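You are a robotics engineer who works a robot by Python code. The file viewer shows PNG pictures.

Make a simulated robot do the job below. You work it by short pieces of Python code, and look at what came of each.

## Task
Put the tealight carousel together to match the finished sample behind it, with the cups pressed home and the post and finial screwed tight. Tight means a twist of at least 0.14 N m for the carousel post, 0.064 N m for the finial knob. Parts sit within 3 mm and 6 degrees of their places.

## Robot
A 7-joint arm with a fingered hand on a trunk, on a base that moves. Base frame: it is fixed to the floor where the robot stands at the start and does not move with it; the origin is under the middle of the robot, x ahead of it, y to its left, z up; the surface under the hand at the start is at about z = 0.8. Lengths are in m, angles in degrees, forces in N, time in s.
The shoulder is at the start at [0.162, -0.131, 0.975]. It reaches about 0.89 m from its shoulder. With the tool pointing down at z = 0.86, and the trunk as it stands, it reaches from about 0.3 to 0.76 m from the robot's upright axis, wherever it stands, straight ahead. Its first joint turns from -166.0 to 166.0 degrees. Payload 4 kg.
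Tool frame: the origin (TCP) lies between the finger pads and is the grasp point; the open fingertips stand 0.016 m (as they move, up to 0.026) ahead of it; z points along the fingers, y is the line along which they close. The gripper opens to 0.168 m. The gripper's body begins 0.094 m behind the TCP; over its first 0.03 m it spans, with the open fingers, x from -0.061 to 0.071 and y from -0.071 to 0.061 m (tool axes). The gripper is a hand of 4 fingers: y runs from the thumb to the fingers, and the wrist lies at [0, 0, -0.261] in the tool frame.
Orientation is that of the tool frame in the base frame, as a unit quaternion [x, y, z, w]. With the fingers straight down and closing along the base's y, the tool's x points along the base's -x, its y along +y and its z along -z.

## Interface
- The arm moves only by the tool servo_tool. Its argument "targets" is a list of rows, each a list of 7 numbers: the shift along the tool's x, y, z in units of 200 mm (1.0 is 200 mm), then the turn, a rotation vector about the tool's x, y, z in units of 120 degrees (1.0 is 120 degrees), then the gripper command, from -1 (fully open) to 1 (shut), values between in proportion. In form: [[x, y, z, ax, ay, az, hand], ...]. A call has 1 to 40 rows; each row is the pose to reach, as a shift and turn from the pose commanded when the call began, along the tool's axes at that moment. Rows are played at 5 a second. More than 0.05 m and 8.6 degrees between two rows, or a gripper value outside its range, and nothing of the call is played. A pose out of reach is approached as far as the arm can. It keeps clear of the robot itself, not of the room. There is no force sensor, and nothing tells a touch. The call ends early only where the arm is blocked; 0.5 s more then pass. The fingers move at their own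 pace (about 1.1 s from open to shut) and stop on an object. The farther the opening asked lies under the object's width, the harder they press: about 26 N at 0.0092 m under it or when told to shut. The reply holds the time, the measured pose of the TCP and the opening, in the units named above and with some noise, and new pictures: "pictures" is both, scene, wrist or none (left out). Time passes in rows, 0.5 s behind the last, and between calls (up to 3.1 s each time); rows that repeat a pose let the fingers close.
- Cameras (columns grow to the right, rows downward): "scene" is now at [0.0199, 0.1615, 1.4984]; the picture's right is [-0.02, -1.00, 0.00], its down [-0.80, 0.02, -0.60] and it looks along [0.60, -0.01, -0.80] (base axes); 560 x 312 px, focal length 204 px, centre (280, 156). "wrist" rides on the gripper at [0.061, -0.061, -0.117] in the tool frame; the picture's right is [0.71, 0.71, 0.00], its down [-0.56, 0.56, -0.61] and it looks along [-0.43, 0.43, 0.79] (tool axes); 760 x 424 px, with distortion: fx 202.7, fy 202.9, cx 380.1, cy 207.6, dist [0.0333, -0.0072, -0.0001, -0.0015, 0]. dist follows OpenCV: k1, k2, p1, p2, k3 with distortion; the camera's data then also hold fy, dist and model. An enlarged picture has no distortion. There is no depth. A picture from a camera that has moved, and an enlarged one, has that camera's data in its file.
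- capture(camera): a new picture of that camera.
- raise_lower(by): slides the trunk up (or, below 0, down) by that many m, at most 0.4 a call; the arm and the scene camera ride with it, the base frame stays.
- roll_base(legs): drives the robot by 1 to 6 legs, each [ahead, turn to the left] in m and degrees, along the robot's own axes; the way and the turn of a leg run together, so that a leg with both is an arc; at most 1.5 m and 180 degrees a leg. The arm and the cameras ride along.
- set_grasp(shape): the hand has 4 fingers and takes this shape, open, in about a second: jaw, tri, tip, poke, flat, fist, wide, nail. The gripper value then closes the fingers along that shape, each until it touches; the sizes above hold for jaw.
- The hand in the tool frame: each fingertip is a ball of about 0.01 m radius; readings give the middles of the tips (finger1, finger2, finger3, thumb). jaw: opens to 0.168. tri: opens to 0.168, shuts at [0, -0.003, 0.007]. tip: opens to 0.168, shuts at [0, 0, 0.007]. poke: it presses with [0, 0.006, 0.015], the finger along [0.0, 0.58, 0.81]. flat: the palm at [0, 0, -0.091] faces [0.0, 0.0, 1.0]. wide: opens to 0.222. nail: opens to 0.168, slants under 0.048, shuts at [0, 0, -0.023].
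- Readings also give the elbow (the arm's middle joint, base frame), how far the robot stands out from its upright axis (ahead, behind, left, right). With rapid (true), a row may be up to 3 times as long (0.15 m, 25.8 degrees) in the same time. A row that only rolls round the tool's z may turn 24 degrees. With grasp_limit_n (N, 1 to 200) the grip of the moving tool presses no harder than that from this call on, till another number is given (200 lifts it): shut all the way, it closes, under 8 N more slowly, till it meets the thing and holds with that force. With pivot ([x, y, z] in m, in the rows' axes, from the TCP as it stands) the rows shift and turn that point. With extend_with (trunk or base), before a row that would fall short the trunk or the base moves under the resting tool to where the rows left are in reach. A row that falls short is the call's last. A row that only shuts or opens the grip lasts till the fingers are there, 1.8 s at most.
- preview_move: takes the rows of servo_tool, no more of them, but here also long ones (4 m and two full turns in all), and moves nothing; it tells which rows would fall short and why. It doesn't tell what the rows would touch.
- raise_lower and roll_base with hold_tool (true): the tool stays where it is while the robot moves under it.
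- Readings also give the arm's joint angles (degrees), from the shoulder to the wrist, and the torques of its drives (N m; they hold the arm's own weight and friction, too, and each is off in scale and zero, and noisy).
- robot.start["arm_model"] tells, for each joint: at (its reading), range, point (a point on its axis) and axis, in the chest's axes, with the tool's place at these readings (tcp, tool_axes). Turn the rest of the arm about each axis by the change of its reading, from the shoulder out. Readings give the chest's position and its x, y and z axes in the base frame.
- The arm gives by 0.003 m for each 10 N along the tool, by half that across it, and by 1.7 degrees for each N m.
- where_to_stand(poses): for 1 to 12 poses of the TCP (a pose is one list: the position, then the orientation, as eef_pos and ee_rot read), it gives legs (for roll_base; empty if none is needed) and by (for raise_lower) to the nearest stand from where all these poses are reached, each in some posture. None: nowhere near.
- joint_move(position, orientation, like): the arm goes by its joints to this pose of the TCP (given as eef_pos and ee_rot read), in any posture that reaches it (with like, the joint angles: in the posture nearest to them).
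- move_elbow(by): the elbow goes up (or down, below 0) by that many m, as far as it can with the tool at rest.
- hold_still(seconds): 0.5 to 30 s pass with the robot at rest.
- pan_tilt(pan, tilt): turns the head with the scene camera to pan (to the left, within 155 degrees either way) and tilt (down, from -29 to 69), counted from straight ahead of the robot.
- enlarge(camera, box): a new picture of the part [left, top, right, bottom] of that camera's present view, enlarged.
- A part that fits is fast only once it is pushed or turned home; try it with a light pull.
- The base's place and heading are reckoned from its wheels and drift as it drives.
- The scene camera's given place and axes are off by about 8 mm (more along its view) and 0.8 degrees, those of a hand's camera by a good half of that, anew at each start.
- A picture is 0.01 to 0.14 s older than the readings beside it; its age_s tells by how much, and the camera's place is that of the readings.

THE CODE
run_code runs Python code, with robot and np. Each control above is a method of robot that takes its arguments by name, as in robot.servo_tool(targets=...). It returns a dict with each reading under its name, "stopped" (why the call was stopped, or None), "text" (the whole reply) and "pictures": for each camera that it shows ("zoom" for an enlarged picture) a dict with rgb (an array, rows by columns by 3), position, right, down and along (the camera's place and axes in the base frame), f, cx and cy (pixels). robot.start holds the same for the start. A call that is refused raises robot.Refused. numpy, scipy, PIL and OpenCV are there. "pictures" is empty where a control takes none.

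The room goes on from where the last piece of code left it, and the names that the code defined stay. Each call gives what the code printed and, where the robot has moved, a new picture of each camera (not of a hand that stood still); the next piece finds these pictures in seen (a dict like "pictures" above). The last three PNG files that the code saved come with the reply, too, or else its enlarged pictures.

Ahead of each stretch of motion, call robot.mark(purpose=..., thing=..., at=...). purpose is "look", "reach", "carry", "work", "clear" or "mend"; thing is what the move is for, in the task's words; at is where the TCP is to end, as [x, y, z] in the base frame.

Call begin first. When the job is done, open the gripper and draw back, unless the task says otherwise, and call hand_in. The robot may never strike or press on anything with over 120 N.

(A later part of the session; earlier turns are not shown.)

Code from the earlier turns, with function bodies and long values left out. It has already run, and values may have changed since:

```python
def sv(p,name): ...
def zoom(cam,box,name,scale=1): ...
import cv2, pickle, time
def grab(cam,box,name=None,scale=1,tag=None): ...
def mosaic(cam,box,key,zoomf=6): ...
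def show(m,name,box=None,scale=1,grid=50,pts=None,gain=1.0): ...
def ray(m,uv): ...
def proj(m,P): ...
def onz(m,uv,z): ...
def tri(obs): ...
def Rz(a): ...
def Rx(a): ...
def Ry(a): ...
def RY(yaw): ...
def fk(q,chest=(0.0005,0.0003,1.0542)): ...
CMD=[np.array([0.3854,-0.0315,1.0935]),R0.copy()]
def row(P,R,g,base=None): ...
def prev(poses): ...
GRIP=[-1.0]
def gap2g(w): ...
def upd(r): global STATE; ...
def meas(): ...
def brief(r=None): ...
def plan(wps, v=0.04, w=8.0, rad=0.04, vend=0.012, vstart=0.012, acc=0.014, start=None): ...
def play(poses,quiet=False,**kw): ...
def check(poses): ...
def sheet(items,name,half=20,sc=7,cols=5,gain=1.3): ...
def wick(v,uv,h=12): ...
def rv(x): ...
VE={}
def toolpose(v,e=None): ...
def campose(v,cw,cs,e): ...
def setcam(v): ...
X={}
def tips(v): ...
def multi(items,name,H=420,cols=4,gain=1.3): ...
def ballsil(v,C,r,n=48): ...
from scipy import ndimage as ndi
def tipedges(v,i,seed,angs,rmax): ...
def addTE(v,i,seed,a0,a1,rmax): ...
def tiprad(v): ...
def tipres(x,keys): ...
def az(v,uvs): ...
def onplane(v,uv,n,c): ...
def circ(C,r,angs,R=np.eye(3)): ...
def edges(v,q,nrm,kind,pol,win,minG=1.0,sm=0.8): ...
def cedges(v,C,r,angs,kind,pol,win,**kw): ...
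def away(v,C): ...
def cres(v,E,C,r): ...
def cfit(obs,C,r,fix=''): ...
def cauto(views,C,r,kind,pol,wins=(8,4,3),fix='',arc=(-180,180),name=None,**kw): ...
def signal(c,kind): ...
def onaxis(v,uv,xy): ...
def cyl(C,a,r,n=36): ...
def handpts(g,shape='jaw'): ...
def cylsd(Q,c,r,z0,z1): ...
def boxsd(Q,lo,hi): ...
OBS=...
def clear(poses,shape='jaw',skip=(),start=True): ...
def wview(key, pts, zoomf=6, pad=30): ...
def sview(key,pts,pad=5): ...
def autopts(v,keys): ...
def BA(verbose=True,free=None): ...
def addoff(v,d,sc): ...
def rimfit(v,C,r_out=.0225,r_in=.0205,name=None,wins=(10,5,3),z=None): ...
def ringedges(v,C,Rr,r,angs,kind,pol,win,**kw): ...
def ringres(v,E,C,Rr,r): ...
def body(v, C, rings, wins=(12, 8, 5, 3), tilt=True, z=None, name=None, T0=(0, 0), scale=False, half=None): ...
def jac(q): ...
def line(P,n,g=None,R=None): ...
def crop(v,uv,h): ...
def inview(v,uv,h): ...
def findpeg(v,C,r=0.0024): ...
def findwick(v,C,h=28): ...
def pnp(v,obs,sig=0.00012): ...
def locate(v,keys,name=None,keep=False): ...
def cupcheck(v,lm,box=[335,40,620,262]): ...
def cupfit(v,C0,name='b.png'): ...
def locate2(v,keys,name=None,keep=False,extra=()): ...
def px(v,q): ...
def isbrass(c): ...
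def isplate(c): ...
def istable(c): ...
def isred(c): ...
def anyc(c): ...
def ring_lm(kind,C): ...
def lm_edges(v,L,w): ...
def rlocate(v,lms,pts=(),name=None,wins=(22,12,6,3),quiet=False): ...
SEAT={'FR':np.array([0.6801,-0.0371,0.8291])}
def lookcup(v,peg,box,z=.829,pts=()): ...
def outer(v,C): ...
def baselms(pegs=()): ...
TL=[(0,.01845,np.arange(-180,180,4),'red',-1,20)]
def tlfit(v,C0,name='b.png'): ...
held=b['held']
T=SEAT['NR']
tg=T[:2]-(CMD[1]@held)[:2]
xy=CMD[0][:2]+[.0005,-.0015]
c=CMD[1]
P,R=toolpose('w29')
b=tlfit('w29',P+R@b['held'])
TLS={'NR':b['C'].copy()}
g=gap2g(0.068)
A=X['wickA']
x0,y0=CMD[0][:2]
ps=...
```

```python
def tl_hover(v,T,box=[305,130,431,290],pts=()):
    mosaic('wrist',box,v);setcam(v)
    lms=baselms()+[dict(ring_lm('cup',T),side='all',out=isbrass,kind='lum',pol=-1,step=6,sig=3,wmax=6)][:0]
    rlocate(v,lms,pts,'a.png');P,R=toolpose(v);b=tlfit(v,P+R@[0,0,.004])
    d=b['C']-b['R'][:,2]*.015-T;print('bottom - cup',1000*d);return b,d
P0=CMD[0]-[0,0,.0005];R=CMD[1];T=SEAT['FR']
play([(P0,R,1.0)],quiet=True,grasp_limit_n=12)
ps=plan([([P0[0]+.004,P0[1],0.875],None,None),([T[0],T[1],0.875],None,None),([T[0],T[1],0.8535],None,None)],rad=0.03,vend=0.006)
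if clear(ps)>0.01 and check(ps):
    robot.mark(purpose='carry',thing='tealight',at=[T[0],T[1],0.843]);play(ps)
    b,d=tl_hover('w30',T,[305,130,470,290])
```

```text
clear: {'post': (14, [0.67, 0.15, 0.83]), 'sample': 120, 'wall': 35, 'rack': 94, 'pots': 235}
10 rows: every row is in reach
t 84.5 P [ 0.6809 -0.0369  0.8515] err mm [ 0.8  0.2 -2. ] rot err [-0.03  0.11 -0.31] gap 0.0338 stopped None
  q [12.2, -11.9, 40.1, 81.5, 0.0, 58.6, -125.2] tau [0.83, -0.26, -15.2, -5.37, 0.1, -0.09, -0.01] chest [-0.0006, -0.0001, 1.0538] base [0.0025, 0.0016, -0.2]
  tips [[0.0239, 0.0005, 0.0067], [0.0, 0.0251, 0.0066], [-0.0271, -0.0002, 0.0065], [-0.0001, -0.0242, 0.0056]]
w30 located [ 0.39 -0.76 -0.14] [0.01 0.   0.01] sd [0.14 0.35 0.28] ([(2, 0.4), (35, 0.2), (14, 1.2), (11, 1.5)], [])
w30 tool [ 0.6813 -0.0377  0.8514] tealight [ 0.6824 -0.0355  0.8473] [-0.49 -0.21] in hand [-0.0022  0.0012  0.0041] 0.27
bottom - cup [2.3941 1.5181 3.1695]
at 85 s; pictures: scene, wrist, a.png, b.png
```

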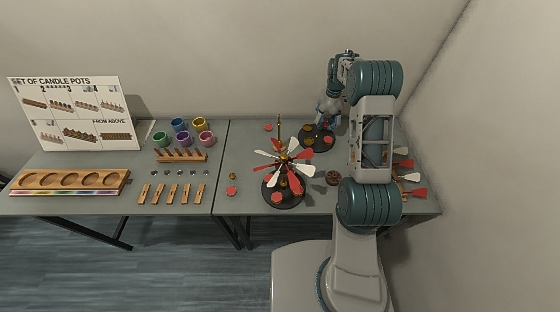

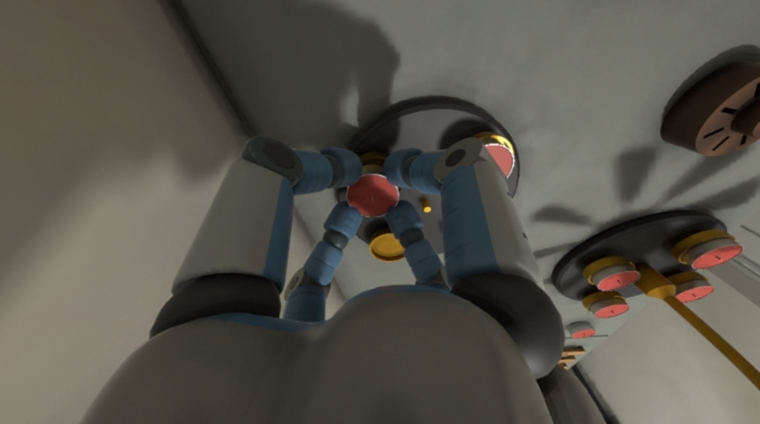

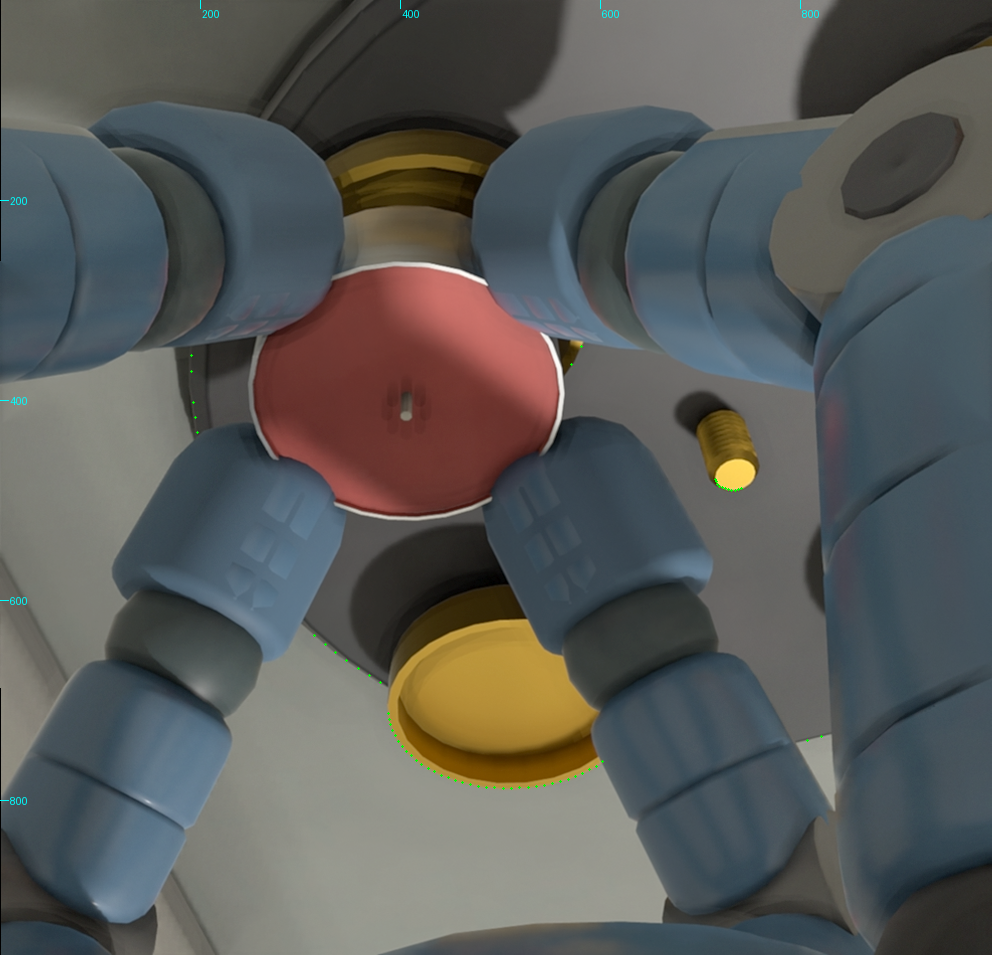

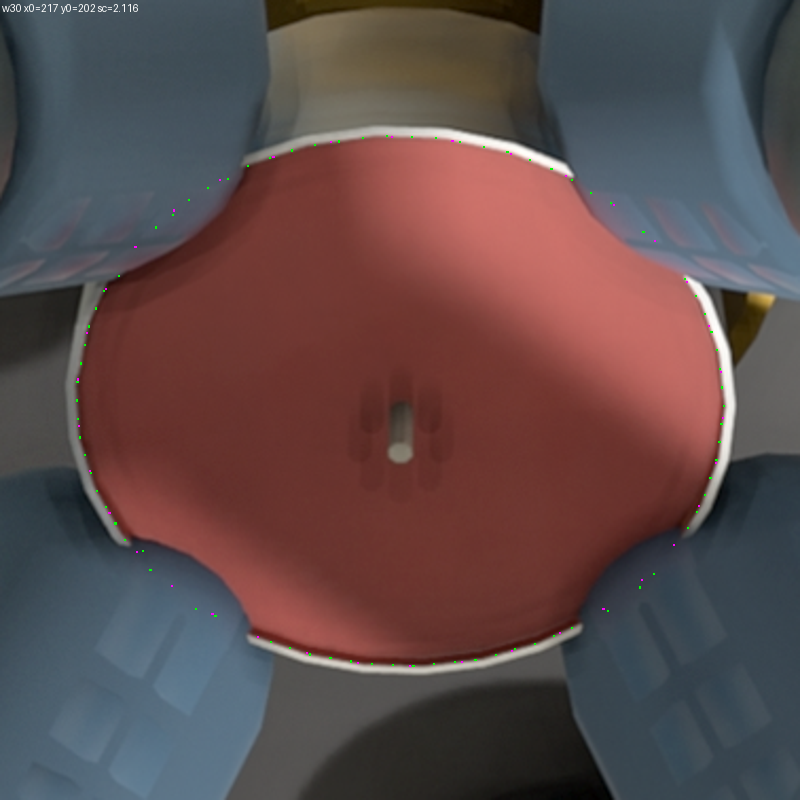

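```python
def tl_set(v,T,b,d,box=[305,130,431,290]):
    xy=CMD[0][:2]-d[:2];c=CMD[1];g=GRIP[0];z1=0.8378+b['held'][2];z0=CMD[0][2]
    play([(np.array([*xy,z]),c,g) for z in(z0-.0005,z0-.003,(z0+z1)/2-.002,z1)])
    mosaic('wrist',box,v);setcam(v);rlocate(v,baselms(),[]);P,R=toolpose(v);b=tlfit(v,P+R@b['held']);print('top - cup',1000*(b['C']-T));return b
b=tl_set('w31',T,b,d,[320,130,446,290])
```

```text
t 85.7 P [ 0.6785 -0.0389  0.8421] err mm [ 0.8 -0.3  0.2] rot err [-0.03  0.11 -0.31] gap 0.0338 stopped None
  q [12.4, -12.1, 40.6, 82.7, 0.1, 56.8, -125.2] tau [0.27, -0.25, -14.66, -4.96, 0.03, -0.09, -0.05] chest [-0.0007, -0.0001, 1.0538] base [0.0025, 0.0016, -0.2]
  tips [[0.0239, 0.0005, 0.0067], [0.0, 0.0251, 0.0066], [-0.0271, -0.0002, 0.0065], [-0.0001, -0.0242, 0.0056]]
w31 located [ 0.3   0.31 -0.04] [-0.01 -0.   -0.01] sd [0.14 0.35 0.26] ([(1, 2.1), (39, 0.1), (17, 1.0), (7, 2.3)], [])
w31 tool [ 0.6788 -0.0386  0.8421] tealight [ 0.6799 -0.0364  0.8381] [-0.43 -0.17] in hand [-0.0022  0.0011  0.004 ] 0.23
top - cup [-0.1636  0.6852  8.9565]
at 86 s; pictures: scene, wrist, b.png
```

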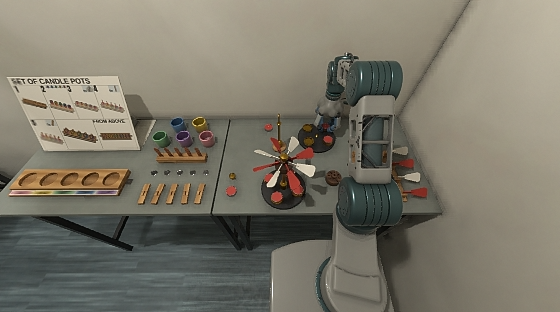

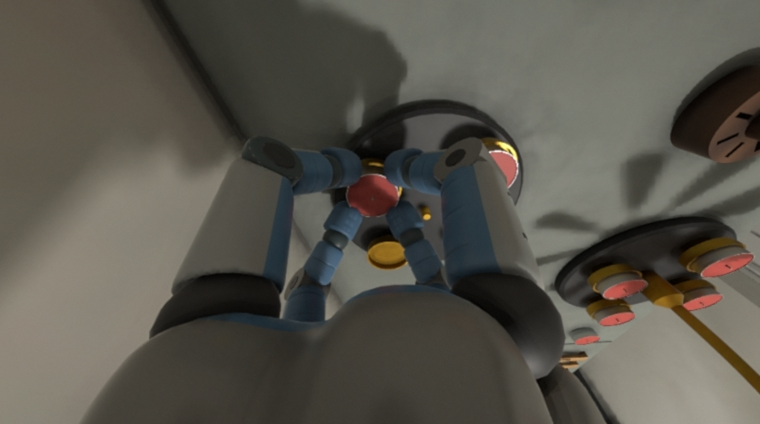

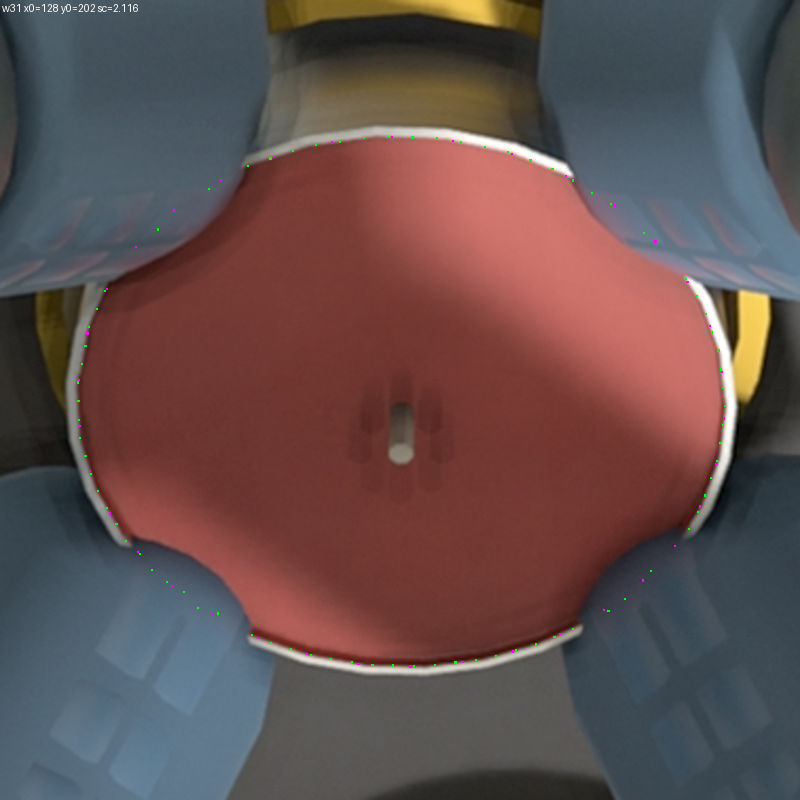

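```python
TLS['FR']=b['C'].copy()
g=gap2g(0.052);robot.mark(purpose='clear',thing='tealight',at=[0.68,-0.03,0.88])
play([(CMD[0],CMD[1],g)],quiet=True)
A=X['wickB'];x0,y0=CMD[0][:2]
ps=plan([([x0,y0,0.875],None,None),([0.688,0.10,0.875],RY(43),gap2g(.056)),([A[0]-.003,A[1],0.868],RY(45),None),([A[0]-.0005,A[1],0.84],None,None),([A[0]-.0005,A[1],0.819],None,None)],rad=0.025,vend=0.006)
if clear(ps)>0.01 and check(ps):
    robot.mark(purpose='reach',thing='tealight',at=[A[0],A[1],0.819]);play(ps)
    mosaic('wrist',[312,155,438,225],'w32');setcam('w32');b=tlfit('w32',A-[0,0,.003])
    if np.linalg.norm(b['held'][:2])<.004 and abs(b['held'][2]-.004)<.002:
        P0=CMD[0].copy();T=SEAT['FL'];play([(P0,CMD[1],1.0)],quiet=True)
        ps=plan([([P0[0]-.003,P0[1],0.872],None,None),([0.688,0.12,0.872],RY(40),None),([T[0],T[1],0.872],RY(32),None),([T[0]-.0005,T[1]-.0005,0.8535],None,None)],rad=0.03,vend=0.006)
        if clear(ps)>0.01 and check(ps):
            robot.mark(purpose='carry',thing='tealight',at=[T[0],T[1],0.843]);play(ps)
            mosaic('wrist',[262,0,445,235],'w33');setcam('w33')
```

```text
clear: {'post': 33, 'sample': 139, 'wall': (17, [0.7, 0.22, 0.82]), 'rack': 72, 'pots': 153}
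12 rows: every row is in reach
t 89.5 P [0.6981 0.2219 0.8176] err mm [-0.2 -0.2 -1.4] rot err [-0.06 -0.15 -0.08] gap 0.0564 stopped None
  q [-7.8, -15.1, 56.7, 58.6, 0.1, 64.6, -112.2] tau [0.92, -0.31, -17.45, -5.68, -0.11, -0.09, -0.01] chest [-0.0006, -0.0, 1.0538] base [0.0025, 0.0016, -0.2]
  tips [[0.0371, 0.0003, 0.0064], [0.0001, 0.0372, 0.0057], [-0.0368, 0.0003, 0.0069], [-0.0005, -0.0362, 0.0062]]
w32 tool [0.6981 0.2219 0.8176] tealight [0.6983 0.222  0.8138] [0.34 0.03] in hand [-0.0002 -0.0001  0.0038] 0.15
clear: {'post': 35, 'sample': 138, 'wall': (19, [0.7, 0.22, 0.82]), 'rack': 153, 'pots': 166}
9 rows: every row is in reach
t 93.4 P [0.6794 0.0425 0.8539] err mm [-0.2 -0.7  0.4] rot err [-0.03  0.11  0.05] gap 0.0352 stopped None
  q [6.5, -14.3, 39.9, 81.4, 0.1, 58.8, -114.2] tau [0.1, -0.01, -14.75, -5.84, 0.1, 0.08, -0.01] chest [-0.0005, -0.0, 1.0538] base [0.0025, 0.0016, -0.2]
  tips [[0.0274, -0.0002, 0.0059], [-0.0005, 0.025, 0.0063], [-0.0239, 0.0003, 0.0056], [0.0002, -0.0261, 0.0058]]
at 93 s; pictures: scene, wrist, b.png
```

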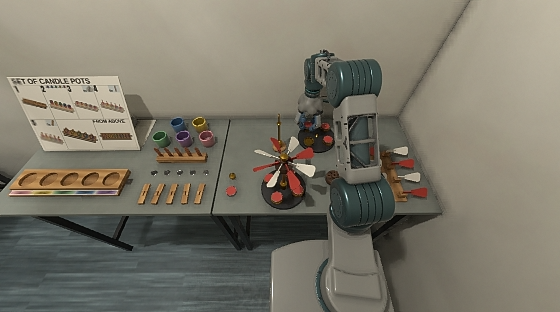

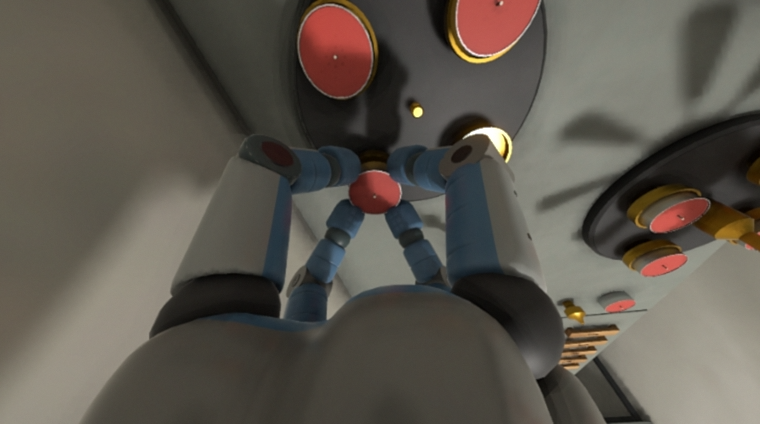

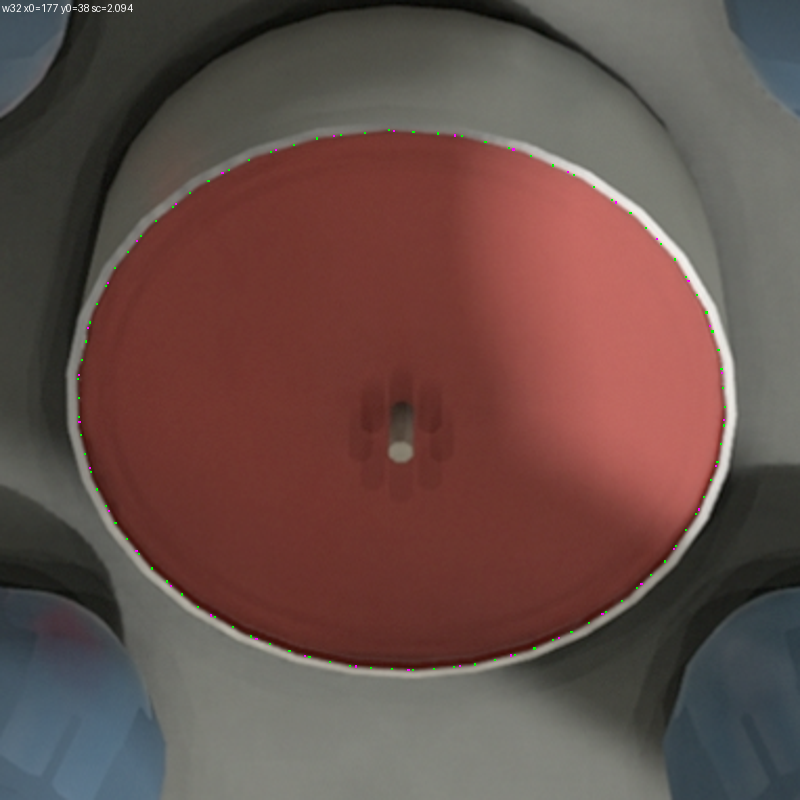

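```python
mosaic('wrist',[420,0,546,175],'w33b');setcam('w33b')
rlocate('w33',baselms(),['stud'],'a.png');P,R=toolpose('w33');b=tlfit('w33',P+R@[0,0,.004]);d=b['C']-b['R'][:,2]*.015-T;print('bottom - cup',1000*d)
for k in TLS: print(k,body('w33' if k=='FR' else 'w33b',TLS[k],TL,wins=(16,8,4,3),tilt=False)['C'])
if np.linalg.norm(d[:2])<.003 and b['res']<.5:
    xy=CMD[0][:2]-d[:2];c=CMD[1];g=GRIP[0];z1=0.8378+b['held'][2];z0=CMD[0][2]
    play([(np.array([*xy,z]),c,g) for z in(z0-.0005,z0-.003,(z0+z1)/2-.002,z1)])
    mosaic('wrist',[262,0,445,235],'w34');setcam('w34');rlocate('w34',baselms(),['stud']);P,R=toolpose('w34');b=tlfit('w34',P+R@b['held']);print('top - cup',1000*(b['C']-T))
```

```text
w33 located [ 0.8   1.32 -0.19] [-0.   -0.02 -0.05] sd [0.07 0.06 0.13] ([(17, 0.3), (23, 1.0), (6, 1.4), (12, 0.4), (14, 0.5), (14, 0.6)], [])
w33 tool [0.6802 0.0438 0.8537] tealight [0.6793 0.0437 0.8501] [ 0.4  -0.53] in hand [0.0008 0.0003 0.0036] 0.21
bottom - cup [-0.649   0.0659  5.9853]
NR [ 0.6005 -0.0375  0.8381]
FR [ 0.6802 -0.0365  0.8376]
t 94.7 P [0.6809 0.0426 0.8411] err mm [ 0.7 -0.5 -0.3] rot err [-0.06  0.22  0.05] gap 0.0353 stopped None
  q [6.5, -14.2, 41.4, 81.3, 0.0, 57.4, -114.3] tau [0.61, 0.38, -14.08, -5.29, 0.04, 0.0, 0.03] chest [-0.0007, -0.0, 1.0538] base [0.0025, 0.0016, -0.2]
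  tips [[0.0274, -0.0002, 0.0059], [-0.0005, 0.025, 0.0063], [-0.0239, 0.0003, 0.0056], [0.0002, -0.0261, 0.0058]]
w34 located [-0.03  1.65  0.43] [ 0.03  0.02 -0.  ] sd [0.12 0.13 0.2 ] ([(4, 2.3), (34, 0.7), (8, 0.8)], [35.5])
w34 tool [0.6809 0.0443 0.8415] tealight [0.68   0.044  0.8381] [ 0.47 -0.18] in hand [0.0009 0.0003 0.0035] 0.23
top - cup [-0.1231  0.3105  8.9622]
at 95 s; pictures: scene, wrist, a.png, b.png
```

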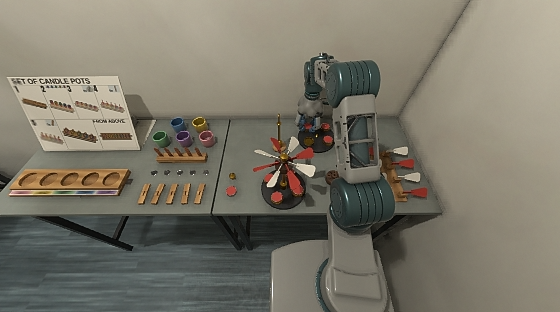

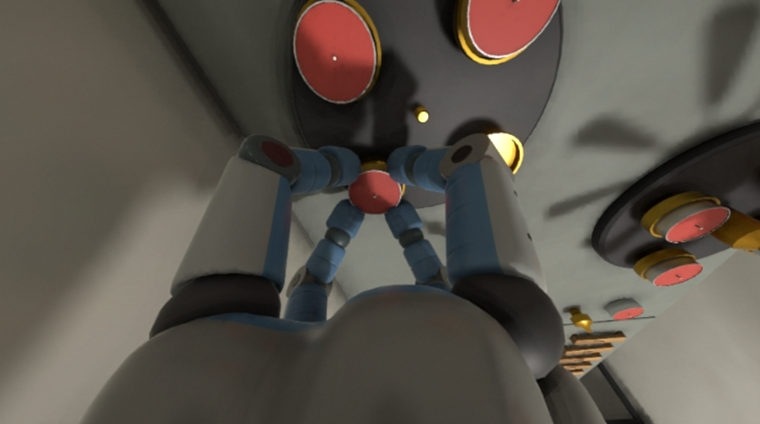

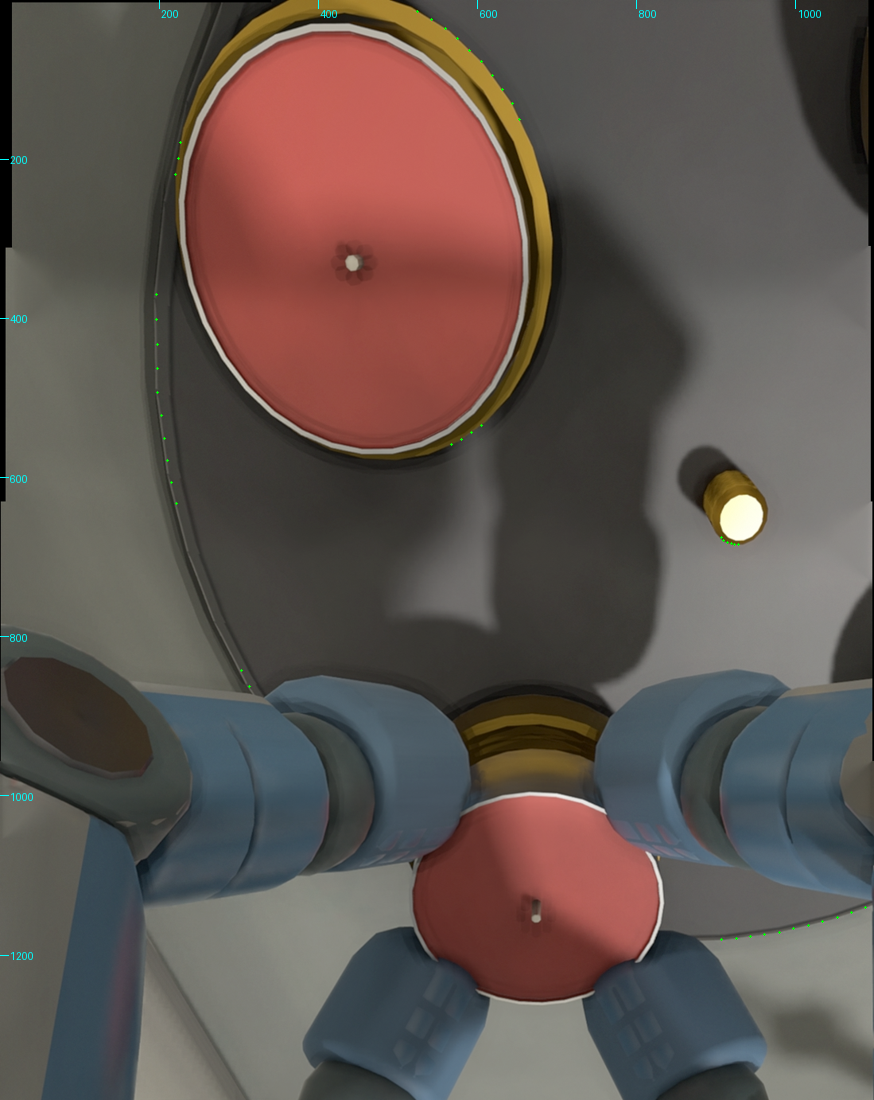

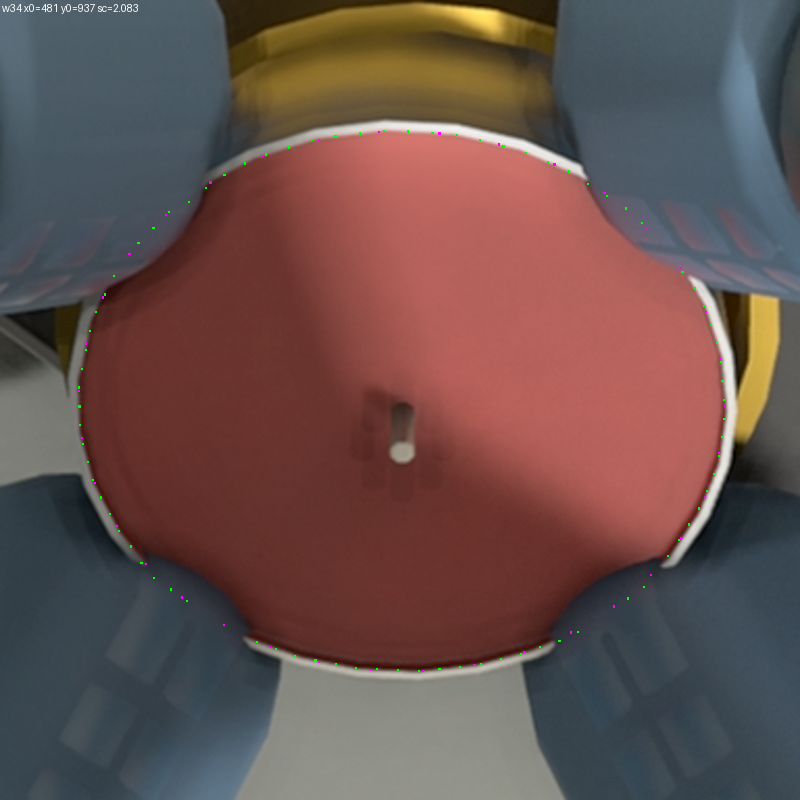

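```python
TLS['FL']=b['C'].copy()
g=gap2g(0.052);robot.mark(purpose='clear',thing='tealight',at=[0.67,0.05,0.9])
play([(CMD[0],CMD[1],g)],quiet=True)
FIN=onz('w22',(351,250),.836);print('finial',FIN,tri([('w22',(351,250)),('s0',(160,413.3)),('w14',(2797,1428))]))
OBS['finial']=lambda Q:cylsd(Q,FIN,.013,.79,.836)
OBS['pots']=lambda Q:np.minimum(boxsd(Q,[.48,.44,.79],[.78,1,.87]),boxsd(Q,[.25,.44,.79],[.48,1,.82]))
A=X['wickC'];x0,y0=CMD[0][:2]
ps=plan([([x0,y0,0.88],None,None),([0.645,0.07,1.045],RY(5),None),([0.50,0.28,1.055],RY(-30),gap2g(.056)),([A[0]+.005,A[1]+.005,1.04],RY(-45),None),([A[0],A[1]+.002,0.90],None,None),([A[0],A[1],0.8195],None,None)],rad=[0.03,0.07,0.08,0.06,0.03],vend=0.006,v=0.045)
if clear(ps)>0.01 and check(ps):
    robot.mark(purpose='reach',thing='tealight',at=[A[0],A[1],0.819]);play(ps)
    mosaic('wrist',[312,155,438,225],'w35');setcam('w35');b=tlfit('w35',A-[0,0,.003])
```

```text
finial [0.4331 0.3546 0.836 ] (array([0.4333, 0.3548, 0.8325]), [np.float64(0.5), np.float64(0.6), np.float64(0.3)])
clear: {'post': 36, 'sample': 31, 'wall': 26, 'rack': 135, 'pots': 40, 'finial': (16, [0.37, 0.35, 0.82])}
22 rows: every row is in reach
t 100.6 P [0.3714 0.3534 0.8192] err mm [ 0.1  1.5 -0.3] rot err [ 0.11 -0.04  0.08] gap 0.0558 stopped None
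  q [-39.3, -14.3, 17.4, 127.3, 0.0, 35.2, 8.6] tau [0.6, -0.12, -9.79, -3.85, -0.02, 0.01, -0.03] chest [-0.0007, -0.0, 1.0535] base [0.0025, 0.0016, -0.2]
  tips [[0.0369, 0.0001, 0.0069], [0.0009, 0.0373, 0.006], [-0.0379, 0.0005, 0.0074], [0.0003, -0.0374, 0.0062]]
w35 tool [0.3714 0.3534 0.8192] tealight [0.3714 0.3515 0.8132] [ 0.04 -0.15] in hand [-0.0014 -0.0014  0.006 ] 0.16
at 101 s; pictures: scene, wrist, b.png
```

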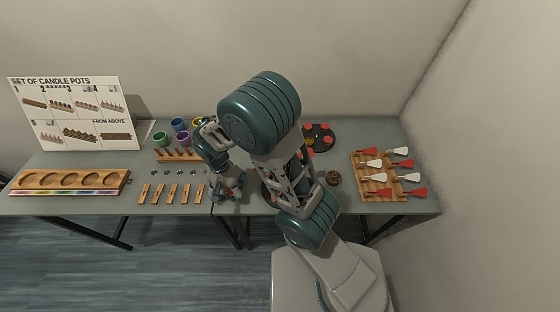

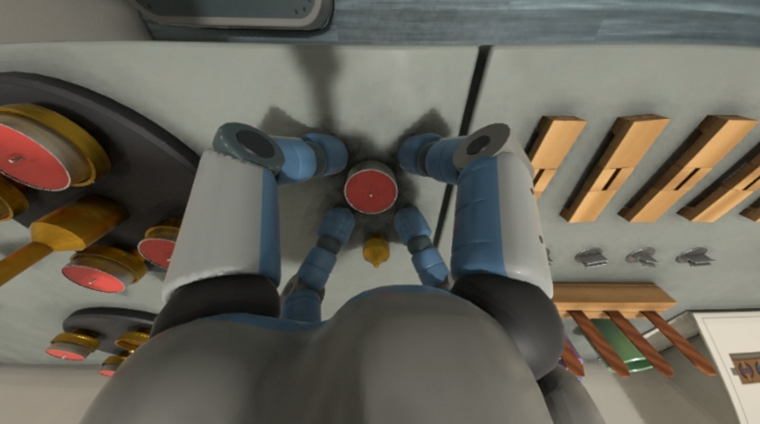

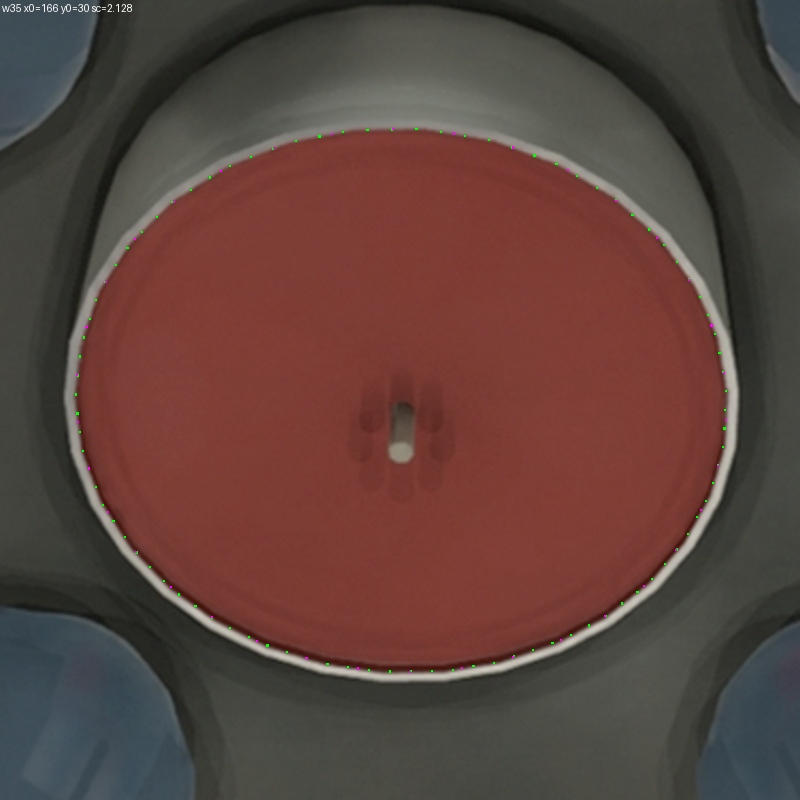

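```python
mosaic('wrist',[0,170,150,300],'w35b');setcam('w35b');show('w35b','c.png',scale=1.2,gain=1.4,grid=100)
P0=CMD[0]+[0,-.0015,-.0015];R=CMD[1];T=SEAT['NL']
play([(P0,R,gap2g(.05)),(P0,R,1.0)],quiet=True)
ps=plan([([P0[0],P0[1]+.003,0.90],None,None),([P0[0]+.005,P0[1]+.005,1.045],None,None),([.51,.26,1.06],None,None),([T[0]-.005,T[1]+.01,1.045],RY(-35),None),([T[0],T[1],0.92],RY(-32),None),([T[0]-.001,T[1]-.001,0.854],None,None)],rad=[0.03,0.06,0.08,0.06,0.03],vend=0.006,v=0.045)
if clear(ps)>0.01 and check(ps):
    robot.mark(purpose='carry',thing='tealight',at=[T[0],T[1],0.843]);play(ps)
    mosaic('wrist',[280,120,415,275],'w36');setcam('w36')
    TLS['NR']=np.array([0.6005,-0.0375,0.838]);TLS['FR']=np.array([0.6802,-0.0365,0.838]);TLS['FL']=np.array([0.680,0.044,0.838])
    rlocate('w36',baselms()+[ring_lm('tl',TLS['FL'])],[],'a.png');P,R=toolpose('w36');b=tlfit('w36',P+R@[0,0,.004]);d=b['C']-b['R'][:,2]*.015-T;print('bottom - cup',1000*d)
```

```text
clear: {'post': 46, 'sample': 30, 'wall': 116, 'rack': 118, 'pots': 54, 'finial': (18, [0.37, 0.35, 0.82])}
21 rows: every row is in reach
t 106.8 P [0.6004 0.0441 0.8532] err mm [ 2.1  1.4 -0.8] rot err [ 0.11 -0.03  0.06] gap 0.032 stopped None
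  q [0.1, -6.7, 23.8, 108.1, -0.1, 48.0, -51.4] tau [0.78, -0.02, -12.08, -4.8, 0.0, -0.02, -0.01] chest [-0.0004, -0.0, 1.0535] base [0.0025, 0.0016, -0.2]
  tips [[0.0264, 0.0004, 0.0071], [0.0006, 0.0257, 0.0061], [-0.0247, 0.0001, 0.0067], [-0.0006, -0.0234, 0.0071]]
w36 located [-0.46  1.87  0.69] [ 0.03 -0.01  0.06] sd [0.34 0.14 0.29] ([(5, 1.6), (5, 1.4), (48, 0.5)], [])
w36 tool [0.5999 0.046  0.8539] tealight [0.6008 0.0471 0.8503] [-0.38 -0.09] in hand [-0.0002  0.0014  0.0036] 0.26
bottom - cup [1.5554 3.2562 6.1853]
at 107 s; pictures: scene, wrist, c.png, a.png, b.png
```

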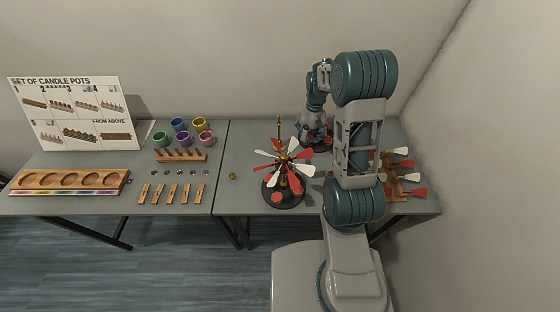

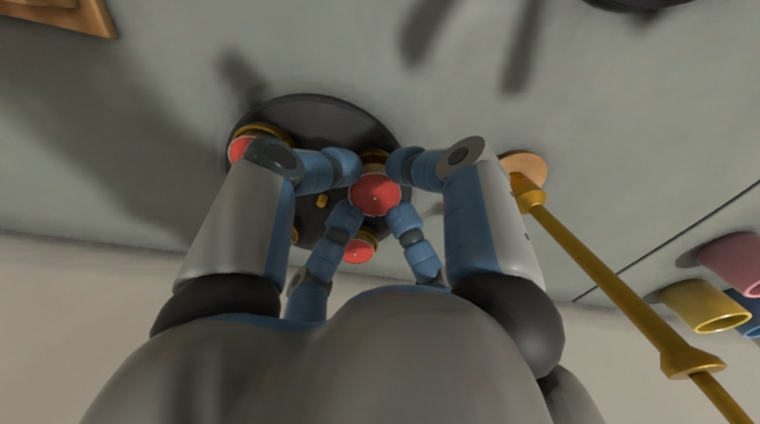

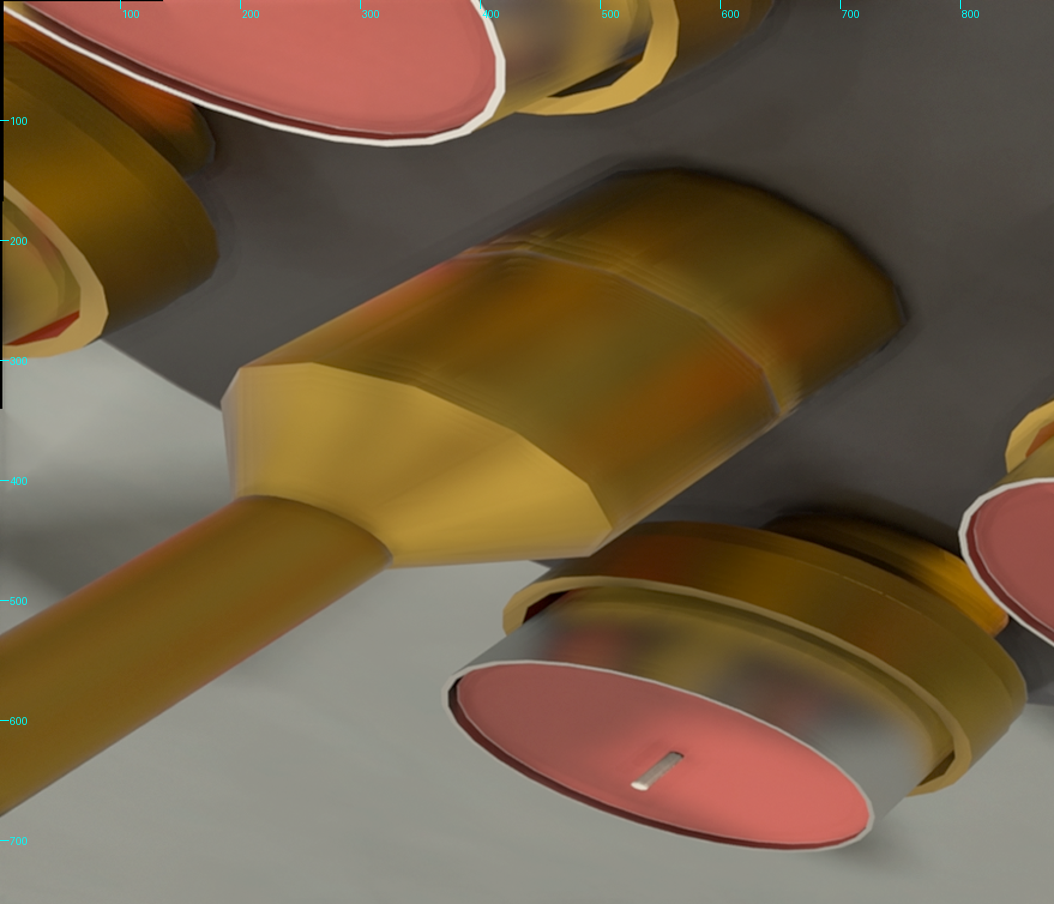

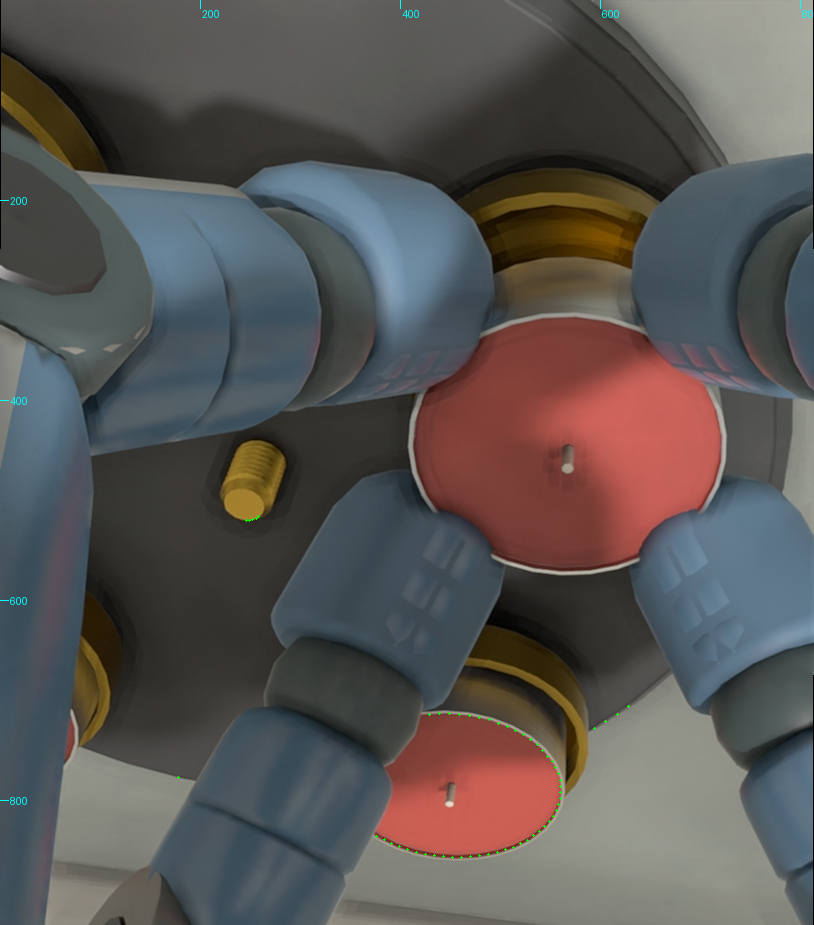

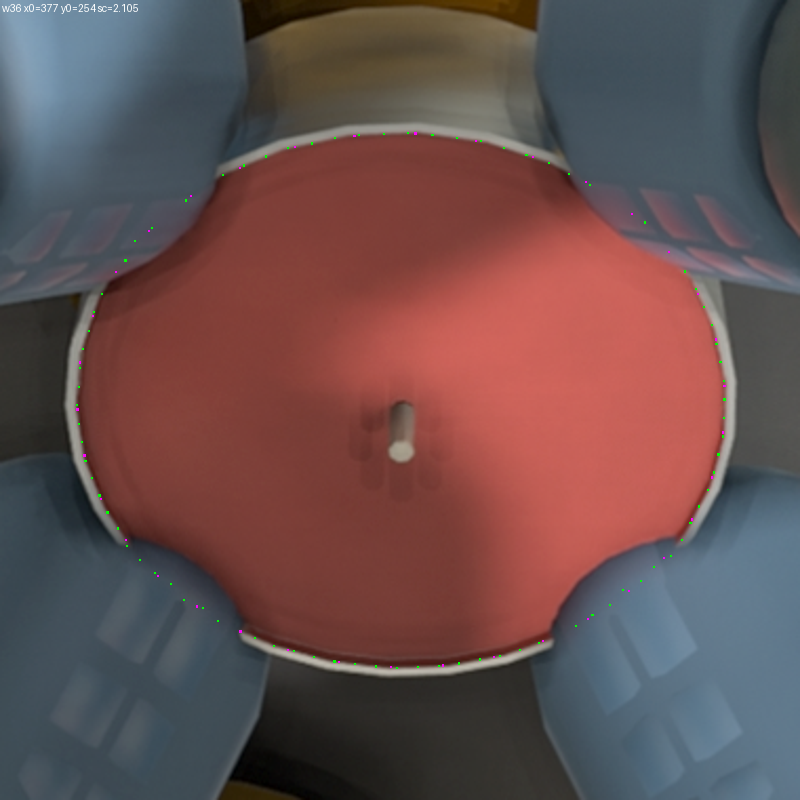

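```python
for v,k in[('w28','FR'),('w28','NR'),('w21','FL'),('w25','FR'),('w30','FL')]:
    print(v,k,cauto([v],SEAT[k]-[0,0,.008],.0218,'brass',-1,arc=(135,225),fix='xyr',wins=(10,5,3)))
def studpt(v):
    C=X['stud'].copy();uv=proj(v,C)
    if not inview(v,uv,40): return None
    e=proj(v,circ(C,.003,np.arange(0,360,15)))-uv;rad=np.abs(e).max();h=int(rad+22)
    c,o=crop(v,uv,h);g=cv2.GaussianBlur(np.log(c.sum(2)+30),(0,0),1);gx=cv2.Sobel(g,-1,1,0);gy=cv2.Sobel(g,-1,0,1)
    n=np.stack([np.roll(e,-1,0)[:,1]-np.roll(e,1,0)[:,1],-(np.roll(e,-1,0)[:,0]-np.roll(e,1,0)[:,0])],1);n/=np.linalg.norm(n,axis=1)[:,None];n*=np.sign((n*e).sum(1))[:,None]
    best=(0,None)
    for dx in np.arange(-18,18.1,.5):
        for dy in np.arange(-18,18.1,.5):
            q=uv-o-.5+e+[dx,dy];s=-(ndi.map_coordinates(gx,q.T[::-1],order=1)*n[:,0]+ndi.map_coordinates(gy,q.T[::-1],order=1)*n[:,1]);s=np.sqrt(np.clip(s,0,.6)).mean()
            if s>best[0]: best=(s,uv+[dx,dy])
    return best[1] if best[0]>0.35 else None
_fp=findpeg
def findpeg(v,C,r=.0027): return studpt(v) if np.allclose(C,X['stud']) else _fp(v,C,r)
```

```text
w28 FR (array([ 0.6801, -0.0371,  0.821 ]), np.float64(0.0218), 0.26)
w28 NR (array([ 0.5993, -0.037 ,  0.8211]), np.float64(0.0218), 0.73)
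w21 FL (array([0.6801, 0.0437, 0.8209]), np.float64(0.0218), 0.15)
w25 FR (array([ 0.6801, -0.0371,  0.8207]), np.float64(0.0218), 0.39)
w30 FL (array([0.6801, 0.0437, 0.8211]), np.float64(0.0218), 0.18)
at 107 s; pictures: none, as the robot has not moved
```

```python
def baselms(pegs=(),stud=False):
    return [dict(ring_lm('cup',c),out=istable) for c in SEAT.values()]+[dict(ring_lm('cup',[c[0],c[1],.821]),side='bot',out=istable) for c in SEAT.values()]+[ring_lm('base',X['stud'])]
rlocate('w36',baselms(),['stud'],'a.png');P,R=toolpose('w36');b=tlfit('w36',P+R@[0,.001,.004]);d=b['C']-b['R'][:,2]*.015-T;print('bottom - cup',1000*d)
print('FL tealight',body('w36',TLS['FL'],TL,wins=(10,5,3),tilt=False,z=.838)['C'])
if np.linalg.norm(d[:2])<.004:
    xy=CMD[0][:2]-d[:2];c=CMD[1];g=GRIP[0];z1=0.8378+b['held'][2];z0=CMD[0][2]
    play([(np.array([*xy,z]),c,g) for z in(z0-.0005,z0-.003,(z0+z1)/2-.002,z1)])
    mosaic('wrist',[280,120,415,275],'w37');setcam('w37');rlocate('w37',baselms(),['stud']);P,R=toolpose('w37');b=tlfit('w37',P+R@b['held']);print('top - cup',1000*(b['C']-T))
```

```text
w36 located [-0.04  0.31  1.02] [ 0.01 -0.01  0.02] sd [0.25 0.12 0.26] ([(5, 0.3), (7, 0.7), (21, 0.5)], [1.1])
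w36 tool [0.6004 0.0444 0.8542] tealight [0.6013 0.0455 0.8506] [-0.4  -0.09] in hand [-0.0002  0.0014  0.0036] 0.26
bottom - cup [1.9798 1.6921 6.5152]
FL tealight [0.6809 0.0424 0.838 ]
t 107.9 P [0.5965 0.0421 0.8417] err mm [0.2 1.1 0.3] rot err [ 0.08 -0.14  0.06] gap 0.032 stopped None
  q [0.3, -6.7, 24.9, 109.4, -0.1, 45.5, -51.6] tau [0.76, 0.07, -10.18, -3.6, -0.06, 0.18, 0.0] chest [-0.0007, -0.0, 1.0535] base [0.0025, 0.0016, -0.2]
  tips [[0.0264, 0.0004, 0.0071], [0.0006, 0.0257, 0.0061], [-0.0247, 0.0001, 0.0067], [-0.0006, -0.0234, 0.0071]]
w37 located [0.91 0.07 0.82] [-0.   -0.01  0.02] sd [0.25 0.1  0.26] ([(5, 0.8), (7, 0.3), (7, 0.1), (5, 2.4), (16, 1.4)], [1.5])
w37 tool [0.5974 0.0422 0.8425] tealight [0.5983 0.0432 0.839 ] [-0.42 -0.22] in hand [-0.0002  0.0014  0.0036] 0.25
top - cup [-1.0147 -0.4508  9.8721]
at 108 s; pictures: scene, wrist, a.png, b.png
```

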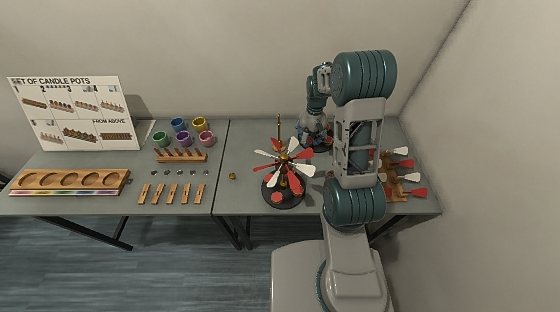

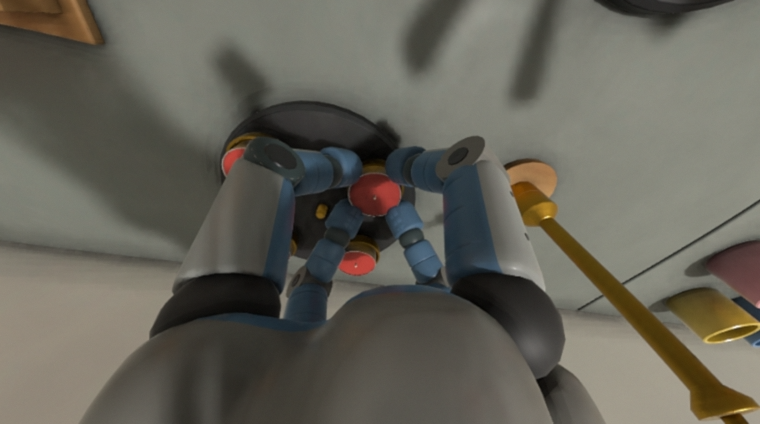

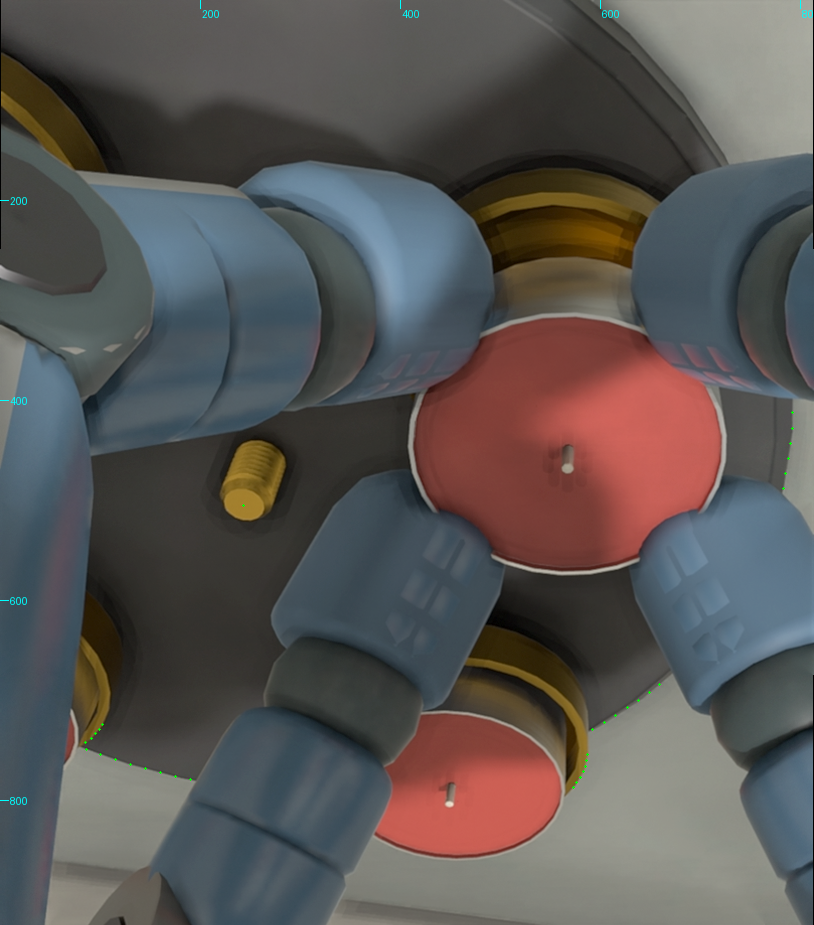

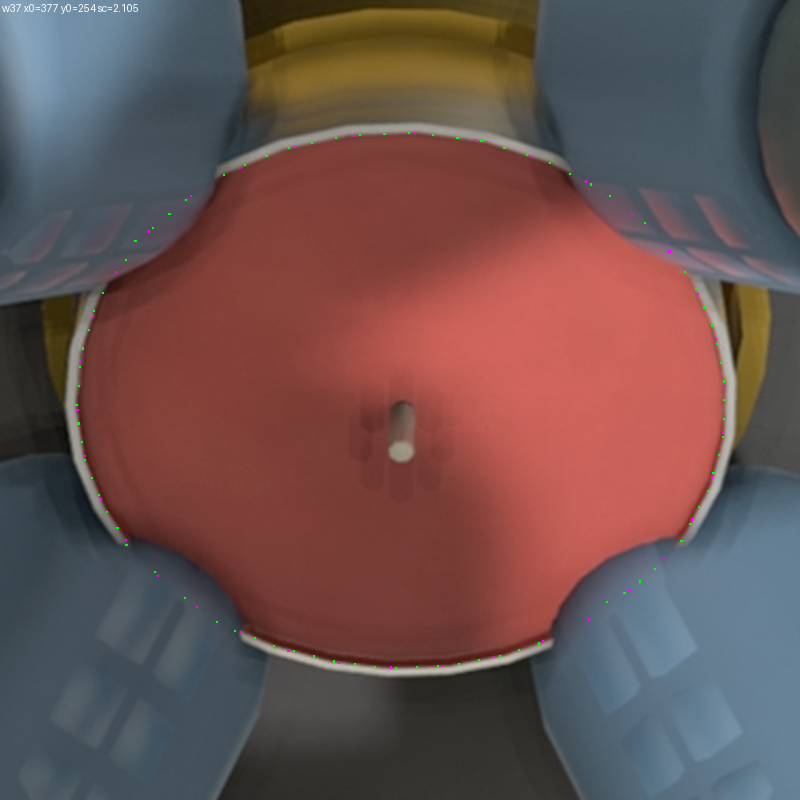

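```python
mosaic('wrist',[500,150,760,424],'w37b');VE['w37b']=VE['w37'];setcam('w37b')
PC=np.array([0.5882,0.1715])
prof=[(.808,.012),(.822,.012),(.836,.012),(.844,.005),(.939,.005),(.945,.009),(.948,.009),(.986,.003)]
Q=np.vstack([circ([*PC,z],r,np.arange(0,360,15)) for z,r in prof])
show('w37b','a.png',scale=0.75,grid=100,gain=1.3,pts=proj('w37b',Q))
uv=proj('w37b',[*PC,.945]);show('w37b','b.png',[uv[0]-300,uv[1]-250,uv[0]+250,uv[1]+150],2,grid=50,gain=1.3,pts=proj('w37b',Q))
```

```text
at 108 s; pictures: a.png, b.png
```

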